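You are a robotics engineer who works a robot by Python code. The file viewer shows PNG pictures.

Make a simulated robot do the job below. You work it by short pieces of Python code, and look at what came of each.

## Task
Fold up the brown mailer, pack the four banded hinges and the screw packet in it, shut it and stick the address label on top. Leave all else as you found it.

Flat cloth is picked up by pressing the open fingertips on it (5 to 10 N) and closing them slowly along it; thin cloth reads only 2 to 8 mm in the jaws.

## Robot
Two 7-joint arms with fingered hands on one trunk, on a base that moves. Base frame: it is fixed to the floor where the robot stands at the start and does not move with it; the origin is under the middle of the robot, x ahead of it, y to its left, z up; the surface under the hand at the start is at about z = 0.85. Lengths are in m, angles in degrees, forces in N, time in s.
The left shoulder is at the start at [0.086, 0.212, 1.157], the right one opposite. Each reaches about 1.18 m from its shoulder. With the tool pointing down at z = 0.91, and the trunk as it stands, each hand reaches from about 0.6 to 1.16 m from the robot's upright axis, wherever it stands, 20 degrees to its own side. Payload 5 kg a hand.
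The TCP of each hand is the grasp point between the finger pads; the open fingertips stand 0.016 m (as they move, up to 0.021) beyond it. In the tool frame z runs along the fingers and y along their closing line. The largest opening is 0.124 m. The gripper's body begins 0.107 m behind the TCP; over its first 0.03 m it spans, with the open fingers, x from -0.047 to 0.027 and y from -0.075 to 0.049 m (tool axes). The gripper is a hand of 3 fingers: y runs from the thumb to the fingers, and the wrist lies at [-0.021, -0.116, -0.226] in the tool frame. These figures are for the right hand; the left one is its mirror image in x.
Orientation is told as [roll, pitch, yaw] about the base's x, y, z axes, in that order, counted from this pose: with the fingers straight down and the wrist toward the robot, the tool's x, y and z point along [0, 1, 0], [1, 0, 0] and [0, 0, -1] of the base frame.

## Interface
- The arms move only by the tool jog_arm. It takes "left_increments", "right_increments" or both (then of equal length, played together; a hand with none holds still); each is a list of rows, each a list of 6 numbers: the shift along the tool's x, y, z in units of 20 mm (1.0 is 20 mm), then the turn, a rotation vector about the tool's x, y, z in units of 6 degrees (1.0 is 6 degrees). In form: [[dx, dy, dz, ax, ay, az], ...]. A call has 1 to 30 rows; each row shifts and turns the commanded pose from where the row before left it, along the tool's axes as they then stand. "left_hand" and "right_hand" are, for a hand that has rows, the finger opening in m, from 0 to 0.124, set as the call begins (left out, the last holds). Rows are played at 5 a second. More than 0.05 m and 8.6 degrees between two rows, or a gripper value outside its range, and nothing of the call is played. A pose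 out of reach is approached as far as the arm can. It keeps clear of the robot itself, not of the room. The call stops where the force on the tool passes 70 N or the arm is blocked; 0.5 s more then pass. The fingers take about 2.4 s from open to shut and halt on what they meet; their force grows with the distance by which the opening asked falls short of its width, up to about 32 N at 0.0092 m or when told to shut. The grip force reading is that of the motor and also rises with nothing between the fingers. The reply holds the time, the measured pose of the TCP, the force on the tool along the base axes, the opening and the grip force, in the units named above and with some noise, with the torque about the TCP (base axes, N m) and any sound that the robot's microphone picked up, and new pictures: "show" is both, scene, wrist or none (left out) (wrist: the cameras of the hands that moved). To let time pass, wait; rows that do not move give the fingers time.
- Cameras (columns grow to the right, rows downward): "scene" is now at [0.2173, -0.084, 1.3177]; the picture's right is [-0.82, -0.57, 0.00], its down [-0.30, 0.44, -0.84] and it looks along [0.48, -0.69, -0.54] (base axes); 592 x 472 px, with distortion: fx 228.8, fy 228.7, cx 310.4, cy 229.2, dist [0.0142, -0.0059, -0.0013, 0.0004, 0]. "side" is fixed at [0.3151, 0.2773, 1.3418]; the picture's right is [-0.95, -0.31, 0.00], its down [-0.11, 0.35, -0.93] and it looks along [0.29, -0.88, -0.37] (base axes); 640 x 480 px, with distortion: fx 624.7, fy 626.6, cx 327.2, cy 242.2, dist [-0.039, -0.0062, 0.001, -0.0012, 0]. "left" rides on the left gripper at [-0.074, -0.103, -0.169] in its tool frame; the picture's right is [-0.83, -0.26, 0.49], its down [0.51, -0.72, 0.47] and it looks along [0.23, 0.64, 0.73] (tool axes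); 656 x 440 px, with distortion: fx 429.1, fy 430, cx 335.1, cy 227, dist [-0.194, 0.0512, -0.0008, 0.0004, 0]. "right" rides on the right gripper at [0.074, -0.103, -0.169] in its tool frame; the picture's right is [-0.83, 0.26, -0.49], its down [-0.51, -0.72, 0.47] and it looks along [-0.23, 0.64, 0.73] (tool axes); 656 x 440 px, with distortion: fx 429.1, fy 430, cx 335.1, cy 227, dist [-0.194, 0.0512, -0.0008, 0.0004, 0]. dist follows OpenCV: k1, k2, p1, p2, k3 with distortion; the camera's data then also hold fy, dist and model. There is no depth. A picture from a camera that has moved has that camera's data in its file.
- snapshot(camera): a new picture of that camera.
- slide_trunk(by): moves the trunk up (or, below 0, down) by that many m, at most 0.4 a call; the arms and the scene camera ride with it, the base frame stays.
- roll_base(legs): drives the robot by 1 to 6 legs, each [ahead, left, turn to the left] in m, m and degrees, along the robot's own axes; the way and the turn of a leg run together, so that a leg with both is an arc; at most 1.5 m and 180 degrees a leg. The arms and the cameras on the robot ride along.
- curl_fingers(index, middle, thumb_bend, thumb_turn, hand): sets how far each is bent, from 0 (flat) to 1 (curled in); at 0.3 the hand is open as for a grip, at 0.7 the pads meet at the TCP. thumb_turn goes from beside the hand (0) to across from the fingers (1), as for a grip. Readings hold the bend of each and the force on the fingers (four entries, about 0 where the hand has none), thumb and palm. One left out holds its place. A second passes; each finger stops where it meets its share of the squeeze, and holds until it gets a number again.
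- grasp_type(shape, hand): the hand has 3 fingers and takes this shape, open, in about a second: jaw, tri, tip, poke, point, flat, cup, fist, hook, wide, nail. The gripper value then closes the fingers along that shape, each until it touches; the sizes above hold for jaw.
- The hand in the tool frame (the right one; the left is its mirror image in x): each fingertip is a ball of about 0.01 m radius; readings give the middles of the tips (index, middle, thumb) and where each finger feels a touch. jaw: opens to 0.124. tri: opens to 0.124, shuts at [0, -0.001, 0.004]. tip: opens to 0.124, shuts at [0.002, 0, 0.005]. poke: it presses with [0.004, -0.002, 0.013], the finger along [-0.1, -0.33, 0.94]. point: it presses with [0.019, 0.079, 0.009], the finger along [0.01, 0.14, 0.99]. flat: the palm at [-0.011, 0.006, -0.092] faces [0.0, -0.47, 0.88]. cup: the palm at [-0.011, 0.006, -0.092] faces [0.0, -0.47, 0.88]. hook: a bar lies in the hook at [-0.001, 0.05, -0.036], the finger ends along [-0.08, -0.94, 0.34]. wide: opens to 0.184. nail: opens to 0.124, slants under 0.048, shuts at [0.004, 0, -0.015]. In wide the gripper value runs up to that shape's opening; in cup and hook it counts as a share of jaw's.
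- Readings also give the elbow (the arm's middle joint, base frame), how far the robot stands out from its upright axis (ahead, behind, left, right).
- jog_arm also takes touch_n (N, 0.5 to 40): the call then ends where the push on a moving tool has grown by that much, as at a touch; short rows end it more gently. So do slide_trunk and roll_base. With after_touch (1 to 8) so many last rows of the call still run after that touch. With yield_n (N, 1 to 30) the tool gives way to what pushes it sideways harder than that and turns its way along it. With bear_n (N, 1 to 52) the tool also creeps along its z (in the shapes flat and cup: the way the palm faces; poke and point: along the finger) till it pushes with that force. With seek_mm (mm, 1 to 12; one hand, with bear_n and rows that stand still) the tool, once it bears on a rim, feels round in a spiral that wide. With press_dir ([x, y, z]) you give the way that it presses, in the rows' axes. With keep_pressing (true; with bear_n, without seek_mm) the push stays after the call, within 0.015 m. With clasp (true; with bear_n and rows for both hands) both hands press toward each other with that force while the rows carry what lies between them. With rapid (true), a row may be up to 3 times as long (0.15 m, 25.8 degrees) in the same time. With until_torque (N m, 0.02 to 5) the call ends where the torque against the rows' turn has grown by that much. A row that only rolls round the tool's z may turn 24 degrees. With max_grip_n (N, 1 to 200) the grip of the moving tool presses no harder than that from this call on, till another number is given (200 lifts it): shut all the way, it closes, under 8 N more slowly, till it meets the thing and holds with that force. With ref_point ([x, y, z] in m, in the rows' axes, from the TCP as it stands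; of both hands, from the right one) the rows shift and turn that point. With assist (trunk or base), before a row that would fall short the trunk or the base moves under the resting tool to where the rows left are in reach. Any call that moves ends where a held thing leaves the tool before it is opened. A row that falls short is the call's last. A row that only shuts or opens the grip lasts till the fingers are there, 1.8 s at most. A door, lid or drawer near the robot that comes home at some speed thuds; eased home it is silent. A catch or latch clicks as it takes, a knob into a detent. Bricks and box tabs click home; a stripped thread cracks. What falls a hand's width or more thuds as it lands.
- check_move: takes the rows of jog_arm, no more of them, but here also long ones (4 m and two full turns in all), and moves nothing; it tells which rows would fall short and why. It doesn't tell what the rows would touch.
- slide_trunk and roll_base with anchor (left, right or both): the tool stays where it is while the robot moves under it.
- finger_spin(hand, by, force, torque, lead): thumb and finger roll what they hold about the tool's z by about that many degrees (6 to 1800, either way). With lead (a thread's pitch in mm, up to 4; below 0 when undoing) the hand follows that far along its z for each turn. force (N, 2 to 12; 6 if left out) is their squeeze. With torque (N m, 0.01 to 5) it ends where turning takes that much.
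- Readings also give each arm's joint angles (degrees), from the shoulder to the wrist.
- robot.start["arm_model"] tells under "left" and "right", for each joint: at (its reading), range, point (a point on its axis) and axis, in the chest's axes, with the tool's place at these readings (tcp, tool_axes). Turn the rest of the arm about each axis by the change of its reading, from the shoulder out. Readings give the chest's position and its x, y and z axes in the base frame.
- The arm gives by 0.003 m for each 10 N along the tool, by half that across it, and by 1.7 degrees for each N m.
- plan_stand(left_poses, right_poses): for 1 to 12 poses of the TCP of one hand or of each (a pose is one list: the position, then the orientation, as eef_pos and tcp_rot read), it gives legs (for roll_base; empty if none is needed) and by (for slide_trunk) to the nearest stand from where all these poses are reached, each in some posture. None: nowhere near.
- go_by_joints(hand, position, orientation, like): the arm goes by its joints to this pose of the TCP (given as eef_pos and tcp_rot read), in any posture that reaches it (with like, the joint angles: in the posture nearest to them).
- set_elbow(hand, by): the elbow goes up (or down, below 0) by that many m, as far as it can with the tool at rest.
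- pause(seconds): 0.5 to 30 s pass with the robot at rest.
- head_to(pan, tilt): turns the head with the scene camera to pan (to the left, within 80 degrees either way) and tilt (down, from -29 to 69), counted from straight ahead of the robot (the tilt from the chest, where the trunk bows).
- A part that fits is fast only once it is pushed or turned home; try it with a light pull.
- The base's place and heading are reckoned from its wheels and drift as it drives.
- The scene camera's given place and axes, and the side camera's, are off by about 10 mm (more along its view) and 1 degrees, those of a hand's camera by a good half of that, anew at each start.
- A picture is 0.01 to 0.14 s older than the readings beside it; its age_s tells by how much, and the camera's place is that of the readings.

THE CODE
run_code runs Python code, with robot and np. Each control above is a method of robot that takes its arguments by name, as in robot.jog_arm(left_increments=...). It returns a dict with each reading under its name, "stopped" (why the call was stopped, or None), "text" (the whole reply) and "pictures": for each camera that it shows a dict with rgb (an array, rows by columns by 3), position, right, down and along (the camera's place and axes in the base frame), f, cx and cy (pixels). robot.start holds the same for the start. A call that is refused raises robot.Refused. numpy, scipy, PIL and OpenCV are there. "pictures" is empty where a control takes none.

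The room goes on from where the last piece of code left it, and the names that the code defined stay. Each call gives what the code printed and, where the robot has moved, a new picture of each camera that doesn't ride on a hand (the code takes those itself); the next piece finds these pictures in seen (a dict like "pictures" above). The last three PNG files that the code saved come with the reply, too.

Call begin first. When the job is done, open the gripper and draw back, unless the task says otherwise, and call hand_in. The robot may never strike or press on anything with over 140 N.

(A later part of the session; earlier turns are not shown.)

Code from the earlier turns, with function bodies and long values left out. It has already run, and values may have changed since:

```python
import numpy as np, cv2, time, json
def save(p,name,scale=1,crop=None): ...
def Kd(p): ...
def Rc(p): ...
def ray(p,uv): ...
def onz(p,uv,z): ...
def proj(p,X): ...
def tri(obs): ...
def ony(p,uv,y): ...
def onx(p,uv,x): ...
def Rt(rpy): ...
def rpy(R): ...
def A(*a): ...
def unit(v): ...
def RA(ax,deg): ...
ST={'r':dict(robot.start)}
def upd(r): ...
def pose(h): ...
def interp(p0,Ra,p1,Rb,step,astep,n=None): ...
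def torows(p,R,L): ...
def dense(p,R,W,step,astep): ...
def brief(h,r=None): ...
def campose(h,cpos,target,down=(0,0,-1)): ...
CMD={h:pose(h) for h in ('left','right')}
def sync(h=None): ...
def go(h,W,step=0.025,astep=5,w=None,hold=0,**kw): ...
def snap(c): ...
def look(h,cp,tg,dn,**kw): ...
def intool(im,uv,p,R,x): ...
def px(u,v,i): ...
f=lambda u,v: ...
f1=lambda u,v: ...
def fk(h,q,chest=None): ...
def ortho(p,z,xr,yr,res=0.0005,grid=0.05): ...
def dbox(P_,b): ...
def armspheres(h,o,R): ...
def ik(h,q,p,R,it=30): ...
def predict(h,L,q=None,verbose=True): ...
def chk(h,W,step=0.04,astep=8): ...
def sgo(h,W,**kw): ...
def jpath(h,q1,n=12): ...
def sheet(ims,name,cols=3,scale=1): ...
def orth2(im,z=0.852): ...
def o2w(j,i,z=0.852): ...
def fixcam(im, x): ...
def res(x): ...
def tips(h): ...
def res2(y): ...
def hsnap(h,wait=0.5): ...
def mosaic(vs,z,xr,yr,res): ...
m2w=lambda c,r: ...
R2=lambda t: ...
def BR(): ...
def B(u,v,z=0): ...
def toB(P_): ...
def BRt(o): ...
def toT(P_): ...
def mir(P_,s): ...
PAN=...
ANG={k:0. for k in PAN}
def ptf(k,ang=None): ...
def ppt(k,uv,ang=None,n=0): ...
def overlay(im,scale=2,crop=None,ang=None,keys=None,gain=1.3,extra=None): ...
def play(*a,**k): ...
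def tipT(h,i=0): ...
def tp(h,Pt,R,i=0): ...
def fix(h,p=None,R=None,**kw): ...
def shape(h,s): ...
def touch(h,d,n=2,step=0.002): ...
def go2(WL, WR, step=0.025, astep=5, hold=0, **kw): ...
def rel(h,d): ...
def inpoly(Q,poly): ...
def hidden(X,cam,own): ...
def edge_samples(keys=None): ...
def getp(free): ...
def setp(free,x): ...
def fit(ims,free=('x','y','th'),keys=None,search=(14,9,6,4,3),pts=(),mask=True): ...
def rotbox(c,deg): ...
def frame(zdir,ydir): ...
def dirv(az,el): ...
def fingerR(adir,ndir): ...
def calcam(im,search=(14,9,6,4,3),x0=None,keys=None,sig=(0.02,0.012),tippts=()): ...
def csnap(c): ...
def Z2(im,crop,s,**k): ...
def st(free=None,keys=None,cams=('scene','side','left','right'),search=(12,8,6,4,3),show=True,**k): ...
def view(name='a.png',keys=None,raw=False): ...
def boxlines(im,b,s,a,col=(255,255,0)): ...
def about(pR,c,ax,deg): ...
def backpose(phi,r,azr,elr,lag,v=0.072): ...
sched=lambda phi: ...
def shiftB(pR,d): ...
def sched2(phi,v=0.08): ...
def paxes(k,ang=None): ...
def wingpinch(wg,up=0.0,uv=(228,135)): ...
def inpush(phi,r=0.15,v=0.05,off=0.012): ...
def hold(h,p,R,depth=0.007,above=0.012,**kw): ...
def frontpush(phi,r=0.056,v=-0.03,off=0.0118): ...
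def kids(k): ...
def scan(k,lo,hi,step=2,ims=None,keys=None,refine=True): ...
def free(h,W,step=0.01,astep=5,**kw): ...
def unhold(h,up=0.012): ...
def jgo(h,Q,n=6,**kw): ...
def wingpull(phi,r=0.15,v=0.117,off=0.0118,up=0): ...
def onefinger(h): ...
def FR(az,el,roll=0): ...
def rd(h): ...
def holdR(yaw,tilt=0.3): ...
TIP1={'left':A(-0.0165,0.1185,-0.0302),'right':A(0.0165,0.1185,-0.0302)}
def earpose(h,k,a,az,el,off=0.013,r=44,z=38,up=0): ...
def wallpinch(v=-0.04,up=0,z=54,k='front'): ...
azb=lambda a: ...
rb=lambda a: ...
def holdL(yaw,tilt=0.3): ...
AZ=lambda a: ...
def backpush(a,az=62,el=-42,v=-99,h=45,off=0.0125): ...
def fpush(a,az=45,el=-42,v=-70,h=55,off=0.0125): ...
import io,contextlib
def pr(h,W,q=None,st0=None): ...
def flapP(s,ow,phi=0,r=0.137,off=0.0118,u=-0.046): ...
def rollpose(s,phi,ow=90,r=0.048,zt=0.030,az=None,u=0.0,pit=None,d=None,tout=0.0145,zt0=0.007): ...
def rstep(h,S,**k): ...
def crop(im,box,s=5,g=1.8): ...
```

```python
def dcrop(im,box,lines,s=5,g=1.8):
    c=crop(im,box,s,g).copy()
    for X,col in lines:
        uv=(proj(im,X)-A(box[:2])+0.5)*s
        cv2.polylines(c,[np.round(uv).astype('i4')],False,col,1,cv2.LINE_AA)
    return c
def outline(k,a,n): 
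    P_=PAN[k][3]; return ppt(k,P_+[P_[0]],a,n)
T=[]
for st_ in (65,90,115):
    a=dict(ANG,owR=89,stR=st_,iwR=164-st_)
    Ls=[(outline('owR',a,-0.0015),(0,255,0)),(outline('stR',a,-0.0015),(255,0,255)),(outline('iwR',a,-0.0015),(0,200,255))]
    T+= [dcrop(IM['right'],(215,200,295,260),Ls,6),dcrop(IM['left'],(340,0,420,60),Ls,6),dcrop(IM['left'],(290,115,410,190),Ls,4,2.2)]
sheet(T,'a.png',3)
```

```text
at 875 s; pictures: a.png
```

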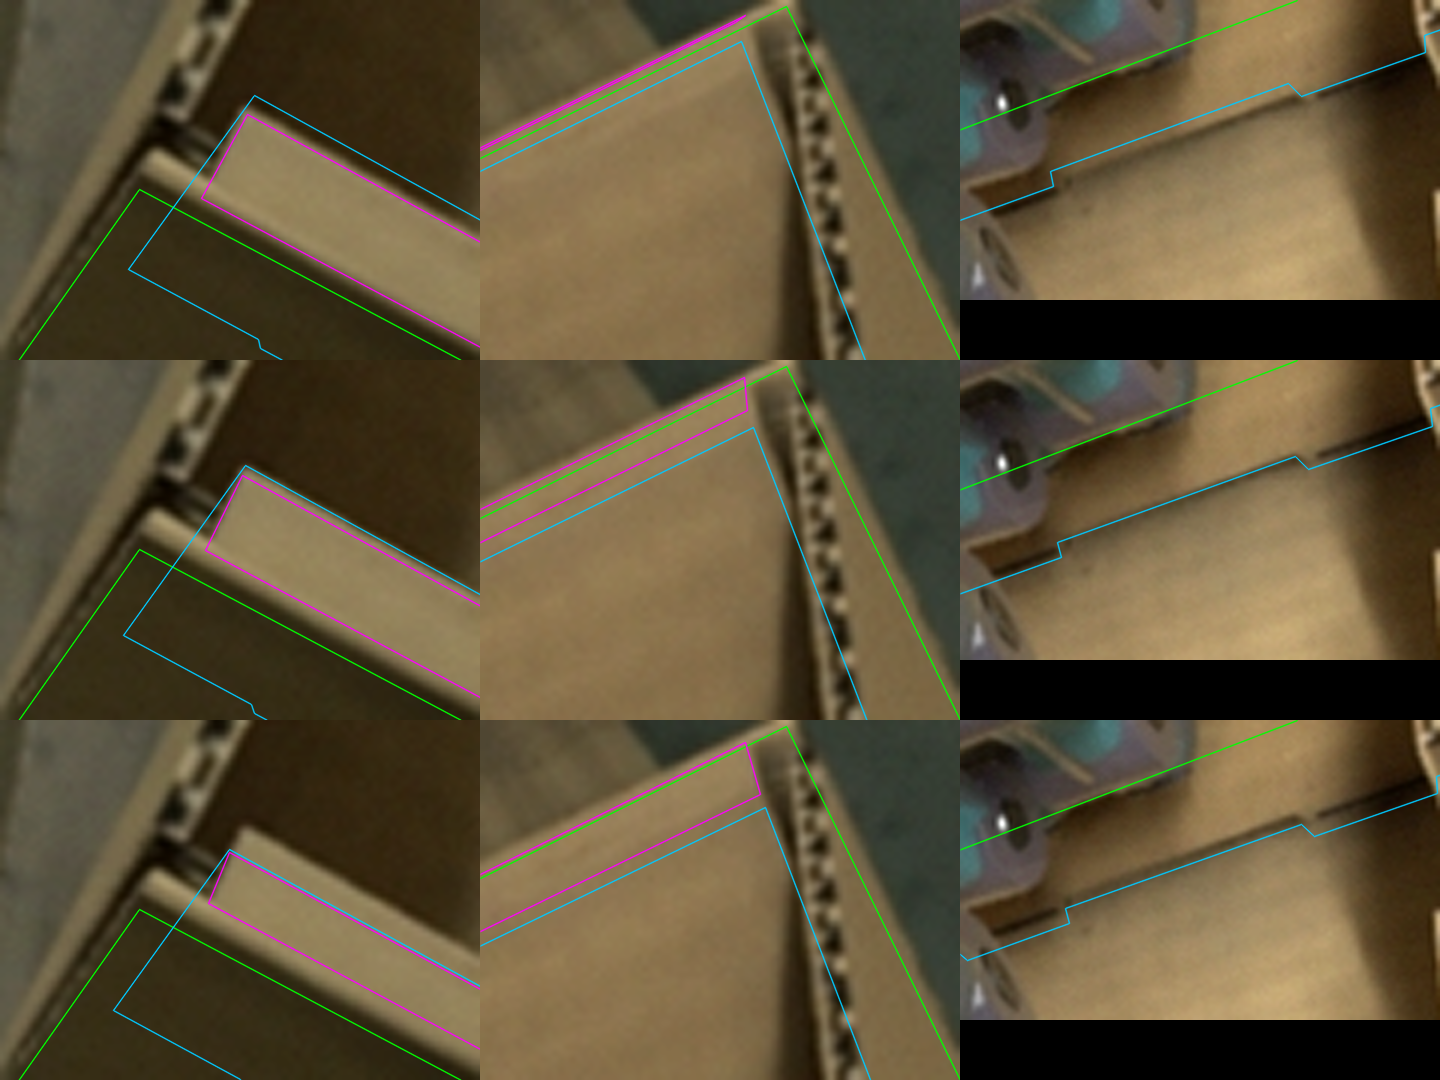

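```python
def snd(r): return [l for l in r['text'].split('\n') if not l.startswith(('left_','right_','chest','robot','head','trunk','stands','right j','left j','t:'))]
c0=toB(CMD['right'][0]); print(c0, toB(pose('right')[0]))
for pit,dz in ((2,0.001),(-2,0.002),(-6,0.0025),(-10,0.003)):
    r=go('right',[(B(c0[0],c0[1],c0[2]+dz),BRt((0,pit,88)))],step=0.002,astep=2,hold=2,quiet=True)
    print(pit,r['right_grip_width'],r['right_force'],r['right_finger forces'],r['left_force'],(toB(tips('right'))[[0,2]]*1000).round().tolist(),r['stopped'],snd(r))
    if r['stopped'] or r['right_grip_width']<0.012: break
st(); view(raw=True)
```

```text
[ 0.     -0.103   0.0332] [ 0.0021 -0.0999  0.0371]
2 0.0198 [-0.8, 2.5, 5.6] [19.5, 8.7, 0.1, 0.0, 25.4, 0.1] [-0.3, -0.3, 12.0] [[-8.0, -83.0, 32.0], [-2.0, -117.0, 36.0]] None []
-2 0.0189 [-1.5, -2.6, 2.4] [16.1, 6.7, 0.0, 0.1, 24.5, 0.0] [0.1, 0.4, 13.0] [[-7.0, -85.0, 33.0], [-1.0, -117.0, 34.0]] None []
-6 0.0145 [-1.2, -6.6, 0.4] [14.2, 5.1, 0.0, 0.0, 25.5, 0.0] [0.0, 2.5, 13.4] [[-7.0, -90.0, 33.0], [-1.0, -114.0, 34.0]] None []
-10 0.014 [0.3, -6.5, 0.9] [11.9, 4.5, 0.0, 0.0, 22.8, 0.0] [-1.0, 3.1, 12.8] [[-8.0, -89.0, 34.0], [-1.0, -113.0, 32.0]] None []
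at 880 s; pictures: scene, side, a.png
```

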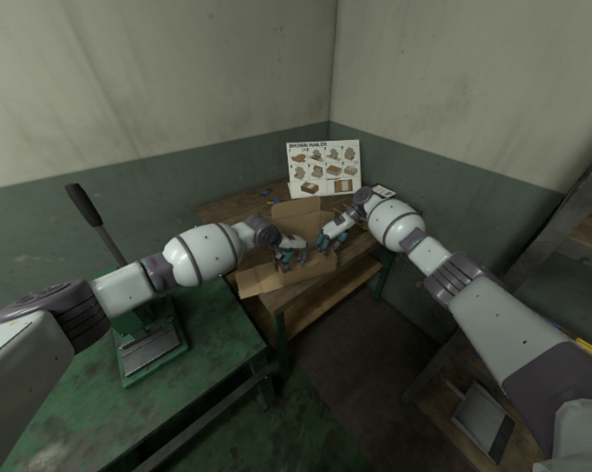

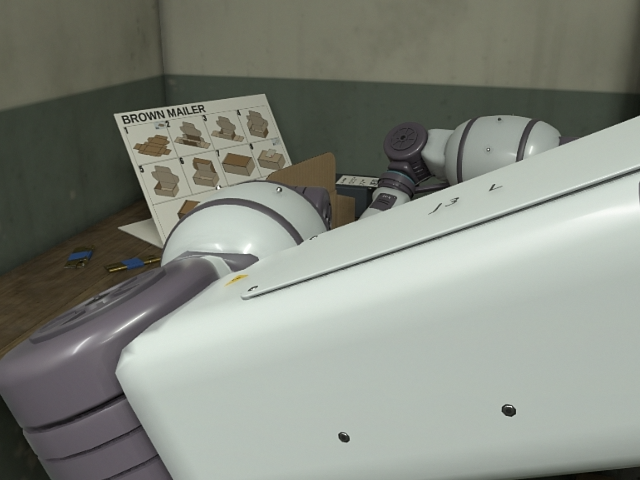

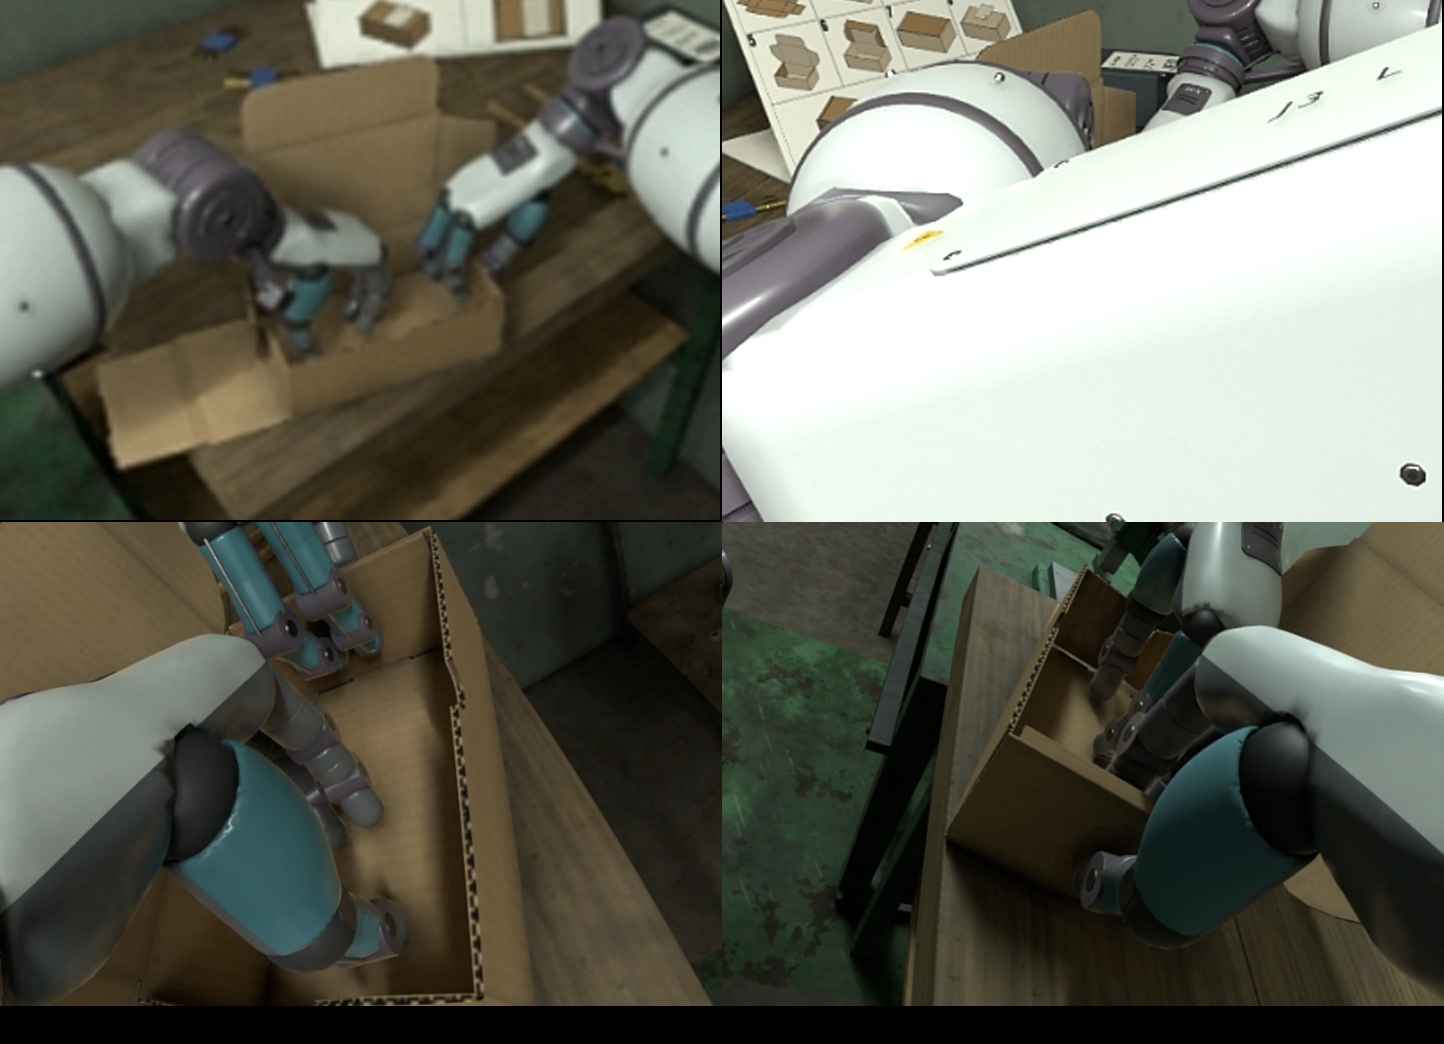

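```python
r=go('right',[shiftB(CMD['right'],(0,-0.002,0))],step=0.001,hold=3,quiet=True); brief('right'); print(snd(r), [k for k in r if not k.startswith(('left_','right_'))])
st(['x','y','th'],['owL','iwL','front','back','lid','tuck'],search=(6,4,3),show=False)
T=[]
a=dict(ANG,owR=90,stR=90,iwR=90)
Ls=[(outline('owR',a,-0.0015),(0,255,0)),(outline('stR',a,-0.0015),(255,0,255)),(outline('iwR',a,-0.0015),(0,200,255))]
sheet([dcrop(IM['left'],(270,90,420,190),[],5,2.4),dcrop(IM['left'],(270,90,420,190),Ls,5,2.4),dcrop(IM['right'],(200,160,350,260),[],5),dcrop(IM['right'],(200,160,350,260),Ls,5)],'a.png',2)
```

```text
right pos [0.5349, -0.6378, 0.8874] rot [-0.3, -9.8, 74.3] F [-1.4, -2.0, 0.8] w 0.0139 ff [12.6, 5.0, 0.1, 0.1, 20.5, 0.1] elb [0.1052, -0.627, 1.1422] q [65.0, 25.3, -47.2, 46.6, 97.4, -88.7, -94.6] 
[] ['stopped', 'text', 't', "right joints allow a turn about the tool's z of", 'trunk travel left (down, up)', 'robot x, y, heading', 'stands out', 'chest position', 'chest axes', 'head pan, tilt', 'pictures']
fit n 347 med 0.51 {'x': 560.4, 'y': -532.4, 'th': -13.4} inT [-51.2  63.9]
at 881 s; pictures: scene, side, a.png
```

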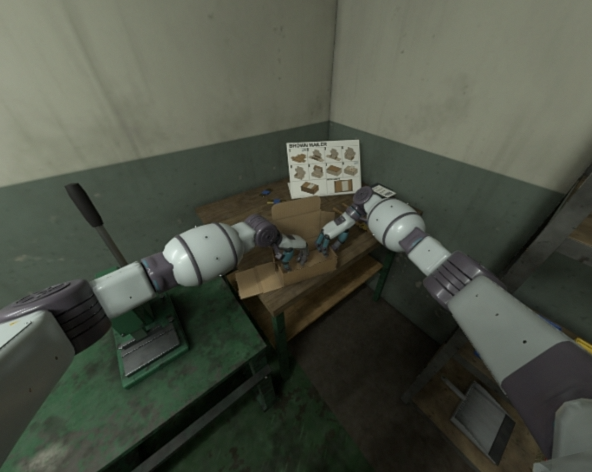

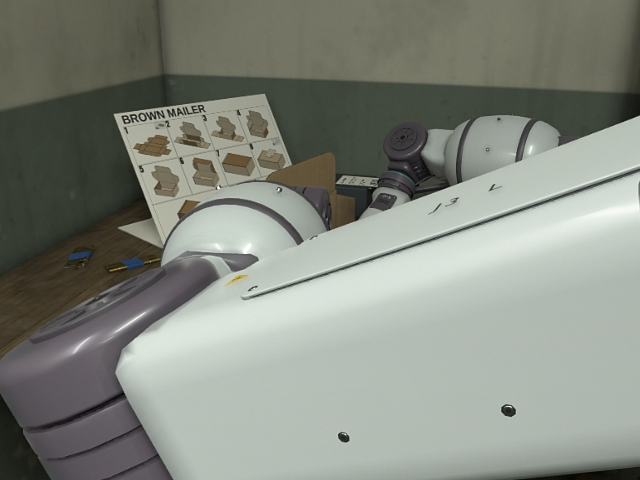

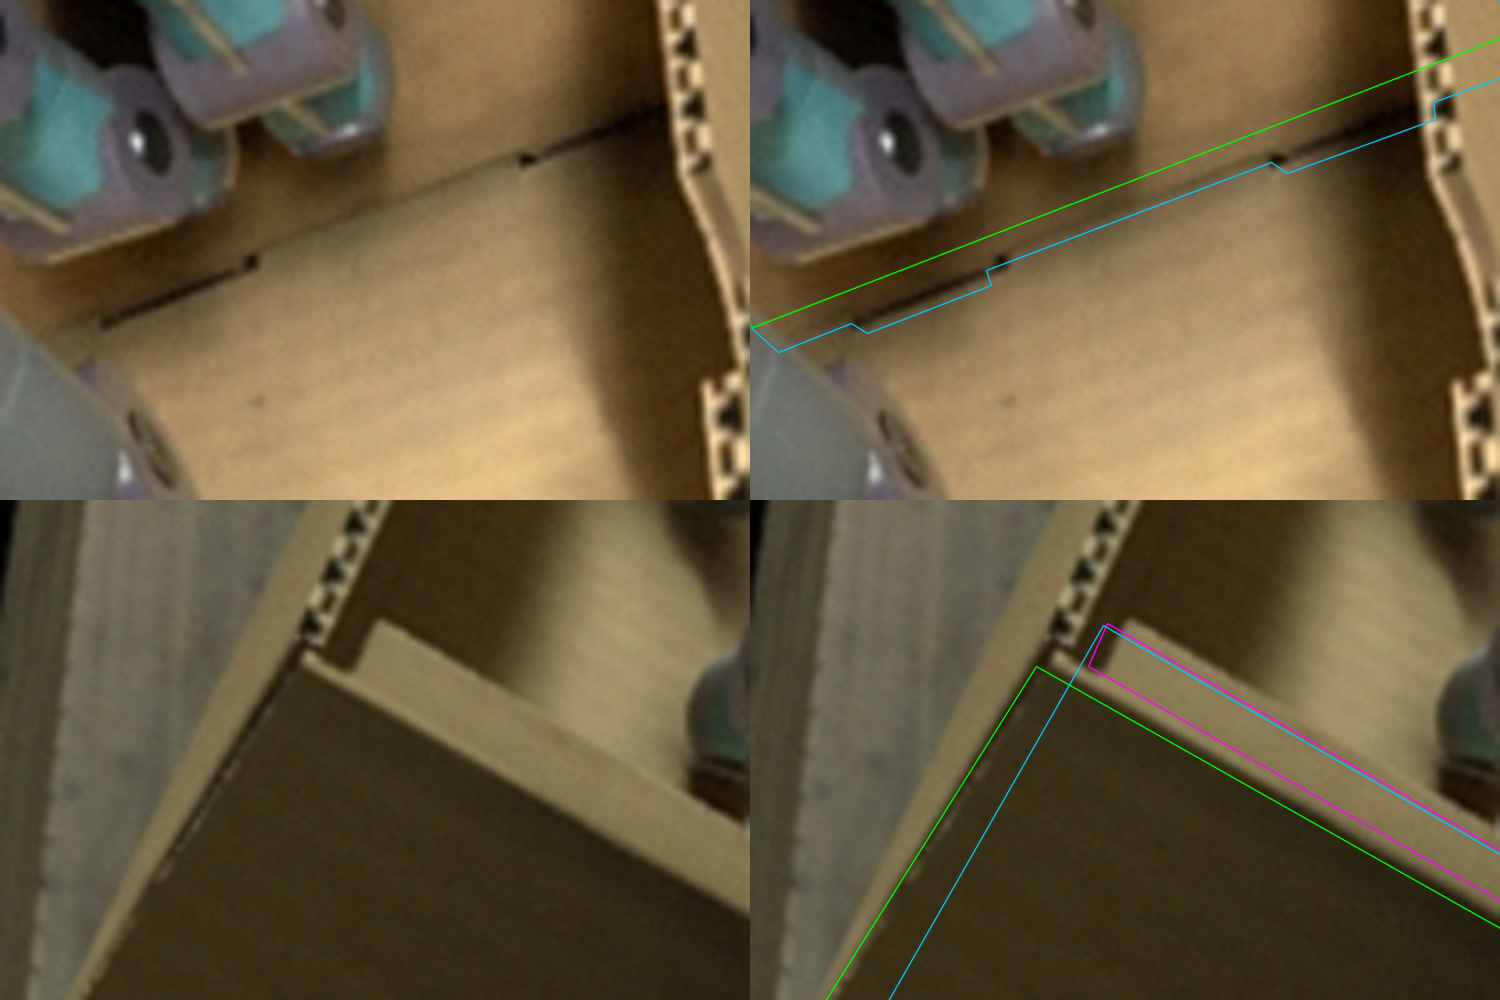

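```python
c0=toB(CMD['right'][0])
for pit,dz in ((-5,-0.001),(0,-0.002),(4,-0.003)):
    r=go('right',[(B(c0[0],c0[1],c0[2]+dz),BRt((0,pit,88)))],step=0.002,astep=2,hold=2,quiet=True)
    print(pit,r['right_grip_width'],r['right_force'],r['right_finger forces'],r['left_force'],(toB(tips('right'))[[0,2]]*1000).round().tolist(),r['stopped'],snd(r))
I1=hsnap('left',0)
r=go('right',[shiftB(CMD['right'],(0,0,0.001))],w=0.03,hold=5,quiet=True); brief('right'); print(snd(r))
st(show=False)
sheet([dcrop(I1,(270,90,420,190),[],5,2.4),dcrop(IM['left'],(270,90,420,190),[],5,2.4),IM['left'],IM['right']],'a.png',2)
```

```text
-5 0.0135 [-2.4, -2.3, 1.0] [12.3, 4.6, 0.0, 0.0, 19.2, 0.0] [0.9, 0.8, 13.6] [[-8.0, -94.0, 33.0], [-1.0, -117.0, 34.0]] None []
0 0.0136 [-1.2, -0.8, 3.2] [13.9, 5.3, 0.0, 0.1, 19.7, 0.0] [0.8, -1.8, 12.1] [[-8.0, -93.0, 31.0], [-2.0, -116.0, 34.0]] None []
4 0.0138 [-0.9, 0.1, 4.2] [14.4, 5.5, 0.0, 0.0, 20.4, 0.1] [1.4, -2.4, 12.9] [[-8.0, -92.0, 30.0], [-1.0, -116.0, 35.0]] None []
   NOTE ['heard: click, click, click, click']
right pos [0.5338, -0.6375, 0.8867] rot [-0.2, 4.1, 74.5] F [-0.2, 0.0, -0.2] w 0.0295 ff [0.0, 0.0, 0.0, 0.0, 0.0, 0.1] elb [0.099, -0.6396, 1.1541] q [66.5, 27.3, -54.2, 55.6, 88.7, -85.1, -85.7] 
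['heard: click, click, click, click']
at 886 s; pictures: scene, side, a.png
```

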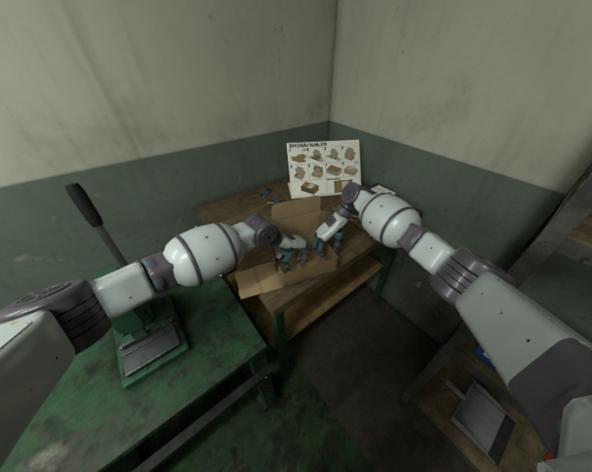

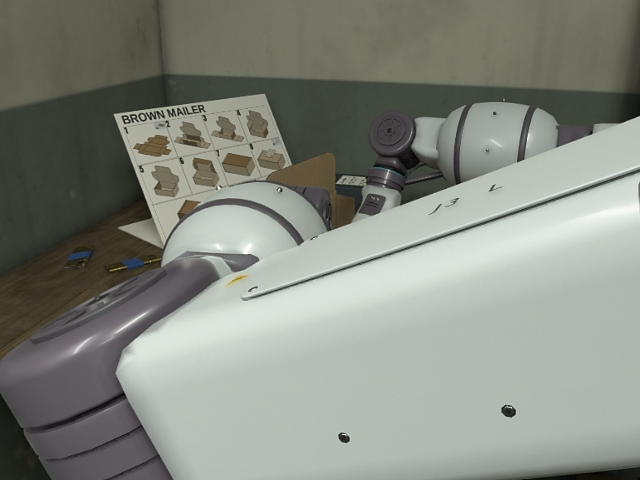

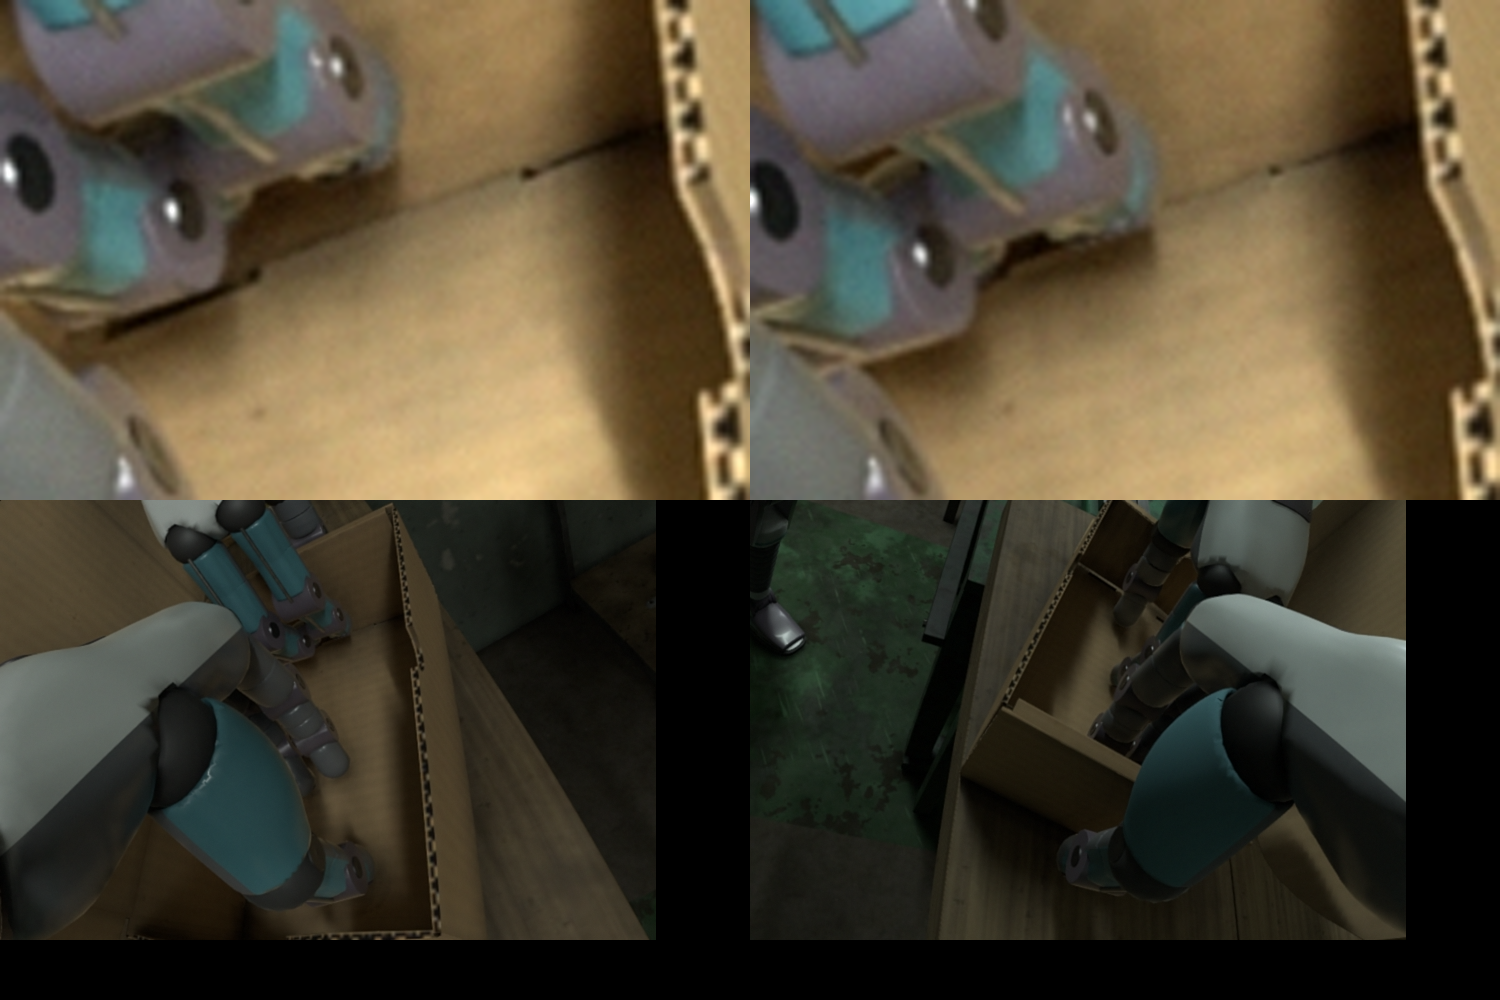

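```python
ANG.update(owR=90,stR=90,iwR=90,efR=90,ebR=90)
W=[rel('right',(0,0,0.07)),(B(-0.002,-0.040,0.105),holdR(70,-0.3)),(B(-0.002,-0.040,0.02),holdR(70,-0.3))]
print('holder',pr('right',W))
print(TIP1)
TL=TIP1['left']
for az in (-5,-20,-35):
    R_=FR(az,-33)
    sc=tp('left',B(-0.040,0.238,-0.030),R_,TL)
    W=[rel('left',(0,0,0.09)),(B(-0.05,0.16,0.14),BRt((0,0,-45))),shiftB(sc,(-0.06,0,0.08)),shiftB(sc,(-0.06,0,0)),sc]
    print(az,pr('left',W))
    W+=[tp('left',flapP(1,a,r=0.128,u=-0.04),FR(-8 if a>50 else az,-33),TL) for a in (10,30,60,90)]+[tp('left',flapP(1,90,p_,r=0.13,u=-0.03),FR(-8,-33),TL) for p_ in (30,60,90,105)]
    print('    ',pr('left',W))
W0=W
for az0,az1 in ((78,86),(68,82),(58,78)):
    S0=rollpose(1,50,67,az=az0,pit=-38,d=0.095,zt0=0.005)
    W=W0+[(B(-0.1,0.14,0.16),BRt((0,-5,-8))),(B(-0.06,0.16,0.16),BRt((0,-12,-35))),S0[0]]; print(az0,pr('left',W))
    for ph in (75,90,120,150,175):
        az=np.interp(ph,[90,150],[az0,az1])
        S=rollpose(1,ph,88,az=az,pit=-38,d=0.092) if ph<90 else rollpose(1,ph,az=az)
        W.append(S[0])
    print('     ',pr('left',W))
```

```text
holder ((0.128, 'upper', 'shelf'), np.float64(0.0), [60.0, 29.0, -52.0, 68.0, 86.0, -72.0, -64.0], [0.06, -0.64, 1.11])
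{'left': array([-0.0165,  0.1185, -0.0302]), 'right': array([ 0.0165,  0.1185, -0.0302])}
-5 ((0.121, 'fore', 'ram'), np.float64(0.0), [45.0, 45.0, -78.0, 117.0, 2.0, -79.0, 89.0], [0.4, 0.26, 1.08])
     ((0.121, 'fore', 'ram'), np.float64(0.0), [56.0, 26.0, -76.0, 112.0, 10.0, -93.0, 83.0], [0.43, 0.08, 1.07])
-20 ((0.121, 'fore', 'ram'), np.float64(0.0), [44.0, 52.0, -77.0, 118.0, 5.0, -62.0, 76.0], [0.4, 0.3, 1.11])
     ((0.121, 'fore', 'ram'), np.float64(0.0), [55.0, 25.0, -75.0, 112.0, 9.0, -93.0, 82.0], [0.43, 0.08, 1.06])
-35 ((0.12, 'fore', 'ram'), np.float64(0.0), [45.0, 57.0, -76.0, 115.0, 14.0, -46.0, 60.0], [0.4, 0.34, 1.14])
     ((0.119, 'fore', 'ram'), np.float64(0.0), [54.0, 25.0, -74.0, 112.0, 8.0, -93.0, 81.0], [0.42, 0.08, 1.06])
78 ((0.032, 'fore', 'ram'), np.float64(0.0002), [94.0, 46.0, -123.0, 93.0, 54.0, 24.0, 25.0], [0.52, 0.2, 1.32])
      ((0.032, 'fore', 'ram'), np.float64(0.0002), [111.0, 14.0, -147.0, 81.0, -14.0, 17.0, 114.0], [0.51, -0.05, 1.44])
68 ((0.018, 'fore', 'ram'), np.float64(0.0001), [69.0, 52.0, -88.0, 99.0, 38.0, 4.0, 28.0], [0.48, 0.26, 1.21])
      ((0.018, 'fore', 'ram'), np.float64(0.0001), [112.0, 15.0, -147.0, 82.0, -18.0, 14.0, 122.0], [0.51, -0.05, 1.44])
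58 ((0.046, 'fore', 'ram'), np.float64(0.0), [51.0, 50.0, -66.0, 104.0, 15.0, -11.0, 44.0], [0.43, 0.27, 1.13])
      ((0.046, 'fore', 'ram'), np.float64(0.0002), [112.0, 15.0, -147.0, 84.0, -26.0, 12.0, 133.0], [0.52, -0.05, 1.45])
at 886 s; pictures: none, as the robot has not moved
```

```python
def rollpose2(s,phi,pit,az,ow=90,r=0.048,tout=0.0135,d=None):
    Pf=toB(flapP(s,ow,phi,r=0.0795+r,u=0,off=0.012)); 
    if d is None: d=(0.1075+tout-s*Pf[1])/np.cos(np.radians(pit))
    return rollpose(s,phi,ow,r=r,az=az,pit=pit,d=d,zt0=0.005)
def trace(h,W,q=None,st0=None):
    q=A(ST['r'][h+'_joint angles']) if q is None else q; a=st0 or CMD[h]
    for w_ in W:
        w_=(w_[0],a[1] if w_[1] is None else w_[1])
        b,e,qq,el=pr(h,[w_],q,a)
        with contextlib.redirect_stdout(io.StringIO()): q=predict(h,dense(*a,[w_],0.03,6),q)[2]
        a=w_; print('  ',(toB(w_[0])*1000).round().tolist(),b,float(e),qq,el)
    return q
for az0,az1 in ((75,84),):
    S0=rollpose2(1,50,-20,az0,ow=67,d=0.085)
    W=W0+[(B(-0.1,0.14,0.16),BRt((0,0,-8))),(B(-0.06,0.16,0.17),BRt((0,-5,-40))),S0[0]]
    for ph,pit in ((75,-20),(90,-20),(120,-15),(150,-5),(162,0),(175,-12)):
        S=rollpose2(1,ph,pit,np.interp(ph,[90,150],[az0,az1]),d=0.08 if ph<90 else None); W.append(S[0])
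    trace('left',W)
```

```text
[-2.0, 38.0, 99.0] (0.121, 'fore', 'ram') 0.0 [73.0, 28.0, -75.0, 87.0, 66.0, -53.0, 1.0] [0.5, 0.06, 1.19]
   [-50.0, 160.0, 140.0] (0.126, 'fore', 'ram') 0.0 [69.0, 43.0, -72.0, 111.0, 47.0, -65.0, 39.0] [0.49, 0.19, 1.19]
   [-185.0, 318.0, 10.0] (0.129, 'fore', 'ram') 0.0 [46.0, 62.0, -74.0, 129.0, 15.0, -55.0, 62.0] [0.4, 0.37, 1.17]
   [-185.0, 318.0, -70.0] (0.163, 'fore', 'ram') 0.0 [41.0, 59.0, -76.0, 121.0, 7.0, -50.0, 64.0] [0.38, 0.35, 1.14]
   [-125.0, 318.0, -70.0] (0.12, 'fore', 'ram') 0.0 [45.0, 57.0, -76.0, 115.0, 14.0, -46.0, 60.0] [0.4, 0.34, 1.14]
   [-125.0, 315.0, -29.0] (0.119, 'fore', 'ram') 0.0 [48.0, 59.0, -75.0, 119.0, 17.0, -49.0, 59.0] [0.41, 0.34, 1.16]
   [-125.0, 304.0, 14.0] (0.121, 'fore', 'ram') 0.0 [51.0, 60.0, -74.0, 123.0, 21.0, -53.0, 57.0] [0.42, 0.34, 1.17]
   [-152.0, 214.0, 65.0] (0.137, 'fore', 'ram') 0.0 [51.0, 41.0, -71.0, 126.0, 12.0, -92.0, 80.0] [0.43, 0.21, 1.09]
   [-152.0, 152.0, 88.0] (0.15, 'upper', 'ram') 0.0 [54.0, 33.0, -71.0, 123.0, 12.0, -97.0, 80.0] [0.44, 0.14, 1.08]
   [-142.0, 123.0, 89.0] (0.14, 'upper', 'ram') 0.0 [55.0, 30.0, -71.0, 120.0, 13.0, -97.0, 79.0] [0.44, 0.11, 1.08]
   [-142.0, 99.0, 74.0] (0.142, 'upper', 'ram') 0.0 [55.0, 27.0, -72.0, 116.0, 11.0, -97.0, 80.0] [0.44, 0.09, 1.07]
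   [-142.0, 85.0, 50.0] (0.148, 'upper', 'ram') 0.0 [54.0, 25.0, -73.0, 113.0, 9.0, -95.0, 80.0] [0.43, 0.08, 1.06]
   [-142.0, 83.0, 36.0] (0.151, 'upper', 'ram') 0.0 [54.0, 25.0, -74.0, 112.0, 8.0, -93.0, 81.0] [0.42, 0.08, 1.06]
   [-100.0, 140.0, 160.0] (0.125, 'upper', 'ram') 0.0 [61.0, 31.0, -64.0, 118.0, 25.0, -100.0, 73.0] [0.47, 0.11, 1.12]
   [-60.0, 160.0, 170.0] (0.129, 'upper', 'ram') 0.0 [63.0, 42.0, -63.0, 117.0, 39.0, -70.0, 43.0] [0.48, 0.19, 1.16]
   [-0.0, 166.0, 112.0] (0.049, 'fore', 'ram') 0.0001 [63.0, 47.0, -69.0, 98.0, 86.0, -32.0, -25.0] [0.47, 0.23, 1.18]
   [-0.0, 100.0, 93.0] (0.057, 'fore', 'ram') 0.0 [64.0, 40.0, -71.0, 94.0, 80.0, -31.0, -19.0] [0.48, 0.18, 1.16]
   [-0.0, 90.0, 82.0] (0.077, 'fore', 'ram') 0.0 [64.0, 39.0, -71.0, 92.0, 79.0, -31.0, -19.0] [0.48, 0.17, 1.15]
   [-0.0, 89.0, 59.0] (0.074, 'fore', 'ram') 0.0 [65.0, 36.0, -73.0, 88.0, 84.0, -36.0, -27.0] [0.48, 0.14, 1.15]
   [-0.0, 94.0, 42.0] (0.077, 'fore', 'ram') 0.0 [69.0, 33.0, -76.0, 84.0, 84.0, -45.0, -28.0] [0.5, 0.11, 1.17]
   [-0.0, 98.0, 37.0] (0.093, 'fore', 'ram') 0.0 [71.0, 32.0, -79.0, 83.0, 82.0, -49.0, -25.0] [0.5, 0.1, 1.18]
   [-0.0, 104.0, 28.0] (0.065, 'fore', 'ram') 0.0 [65.0, 36.0, -73.0, 84.0, 90.0, -39.0, -37.0] [0.48, 0.14, 1.15]
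at 886 s; pictures: none, as the robot has not moved
```

```python
unhold('left',0.012)
sgo('left',[rel('left',(0,0,0.085)),(B(-0.06,0.15,0.15),BRt((0,0,-45))),(B(-0.16,0.24,0.11),BRt((0,0,-25)))],step=0.02,hold=1,quiet=True)
go('right',[rel('right',(0,0,0.0))],w=0.04,hold=2,quiet=True)
sgo('right',[rel('right',(0,0,0.07)),(B(-0.002,-0.034,0.105),holdR(70,0.3))],step=0.015,quiet=True)
hold('right',B(-0.002,-0.034,0.018),holdR(70,0.3),depth=0.008,step=0.012)
onefinger('left')
st(['x','y','th'],['owL','iwL','front','owR'],search=(6,4,3),show=False)
fit(list(IM.values()),['front','back','lid','efL','ebL','wgL'],['front','back','lid','tuck','efL','ebL','wgL','wgR'],search=(6,4,3)); view()
```

```text
pred left clear (0.125, 'upper', 'ram') ikerr 0.0000 q [ 60.  51. -73. 131.  28. -79.  67.] elb [0.46 0.26 1.17]
  pred right clear (0.127, 'upper', 'shelf') ikerr 0.0000 q [ 64.  31. -51.  75.  86. -76. -56.] elb [ 0.06 -0.66  1.14]
hold right [-0.19, -0.46, 13.93] [3.5, 0.0, 0.0, 0.1, 9.8, 0.0] [[1.0, -5.0, 13.0], [24.0, -12.0, 13.0], [-10.0, -59.0, 15.0]]
left [[-0.0154, 0.1188, -0.0298], [0.014, -0.0096, -0.0688], [-0.0221, 0.0407, -0.0318]]
fit n 316 med 0.92 {'x': 562.0, 'y': -528.5, 'th': -13.2} inT [-49.4  67.7]
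fit n 559 med 0.99 {'front': 89.9, 'back': 89.7, 'lid': 0.5, 'efL': 96.6, 'ebL': 86.4, 'wgL': -7.0} inT [-49.4  67.7]
at 908 s; pictures: scene, side, a.png
```

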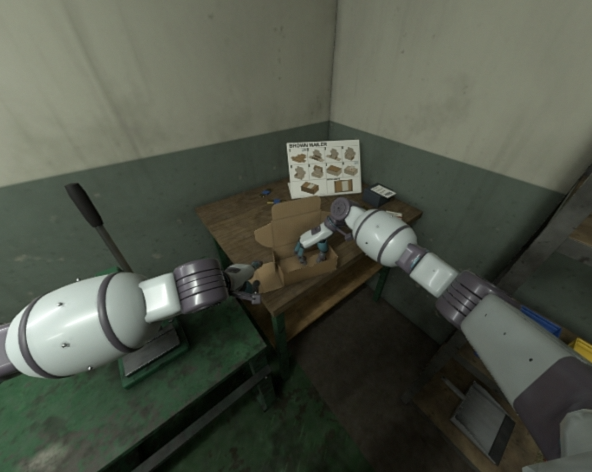

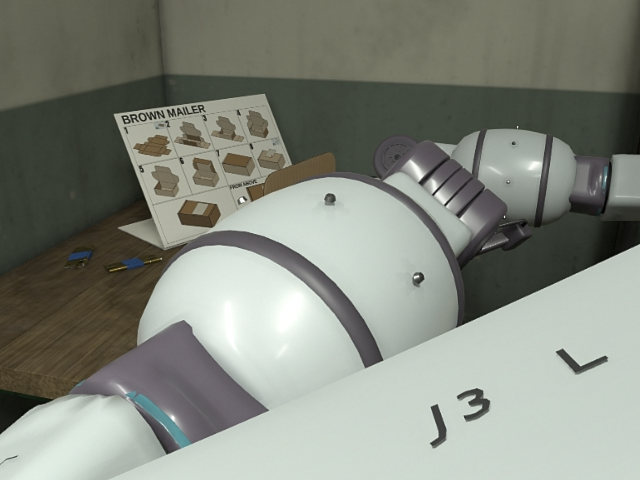

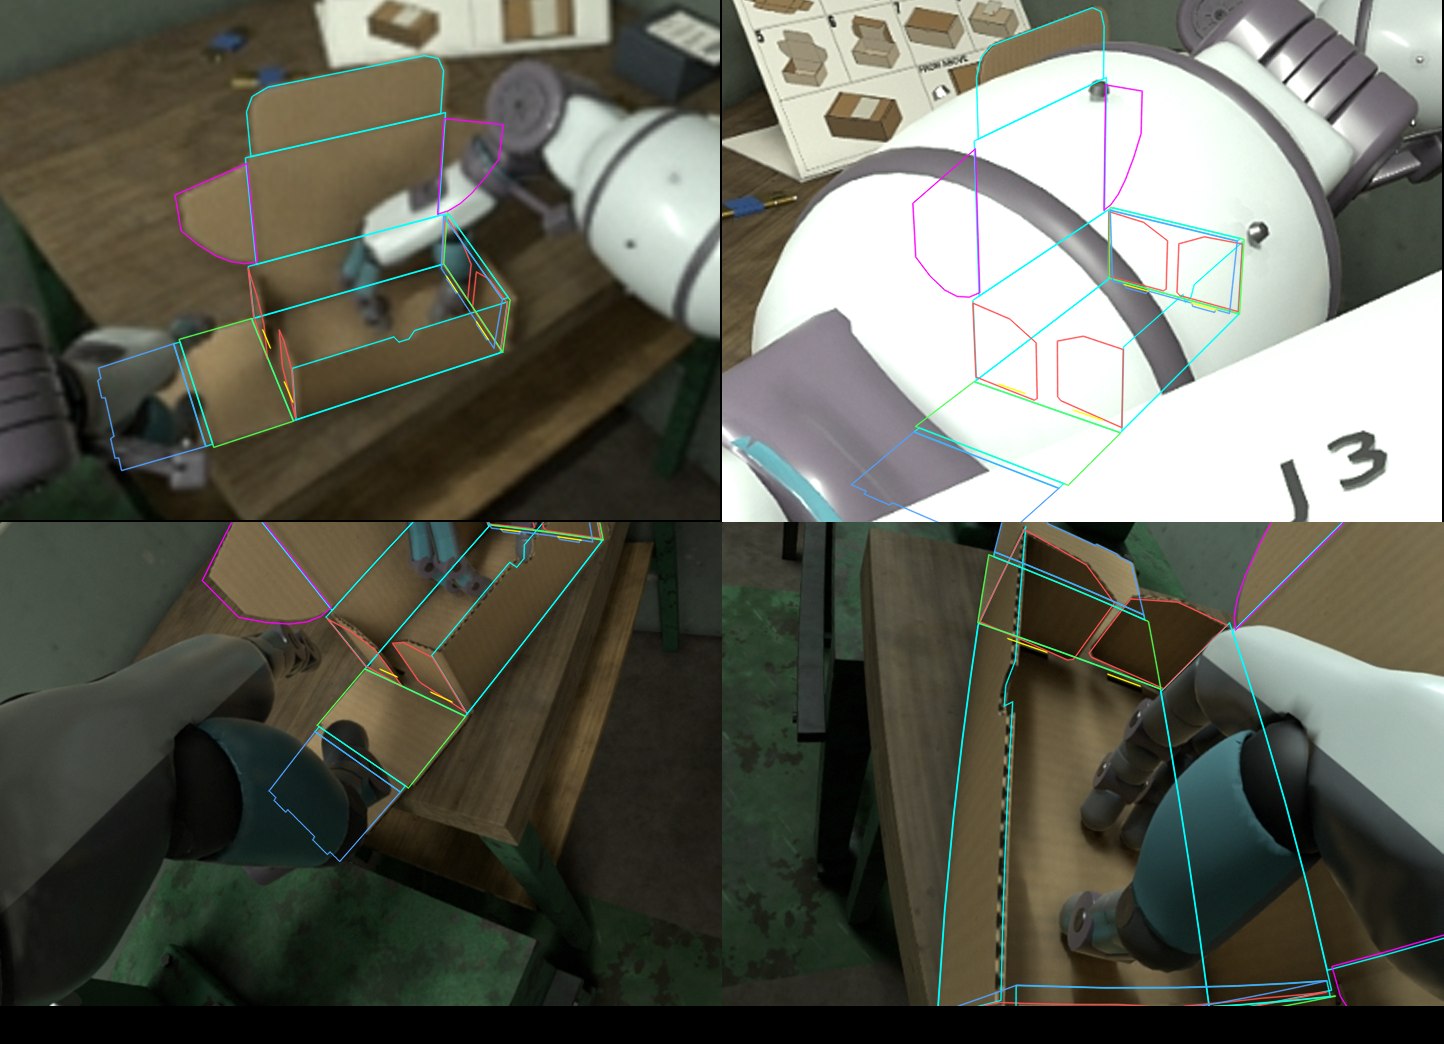

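```python
ANG['wgL']=-2
R_=FR(-20,-33)
sc=tp('left',B(-0.040,0.238,-0.031),R_,TL)
print(toT(B(-0.040,0.238,-0.031)), toT(B(-0.12,0.25,-0.03)))
W=[shiftB(sc,(-0.06,0.015,0.09)),shiftB(sc,(-0.055,0.015,0))]
sgo('left',W,step=0.02,hold=1,quiet=True); fix('left',*W[-1])
r=go('left',[sc],step=0.005,hold=1,touch_n=2.5,quiet=True); brief('left'); print((toB(tips('left'))*1000).round())
st()
```

```text
[-0.0222  0.3075 -0.029 ] [-0.0958  0.3411 -0.028 ]
  pred left clear (0.176, 'fore', 'ram') ikerr 0.0000 q [ 42.  55. -80. 124.  -0. -65.  81.] elb [0.39 0.33 1.12]
left pos [0.4902, -0.21, 0.7829] rot [0.2, -5.0, -33.2] F [-0.8, -0.6, 0.2] w 0.0648 ff [0.1, 0.0, 0.0, 0.0, 0.0, 0.0] elb [0.4048, 0.3068, 1.1186] q [45.3, 52.7, -78.2, 117.7, 4.6, -62.3, 77.4] 
[[ -39.  240.  -28.]
 [-153.  312.   -1.]
 [-115.  260.  -34.]]
at 914 s; pictures: scene, side, a.png
```

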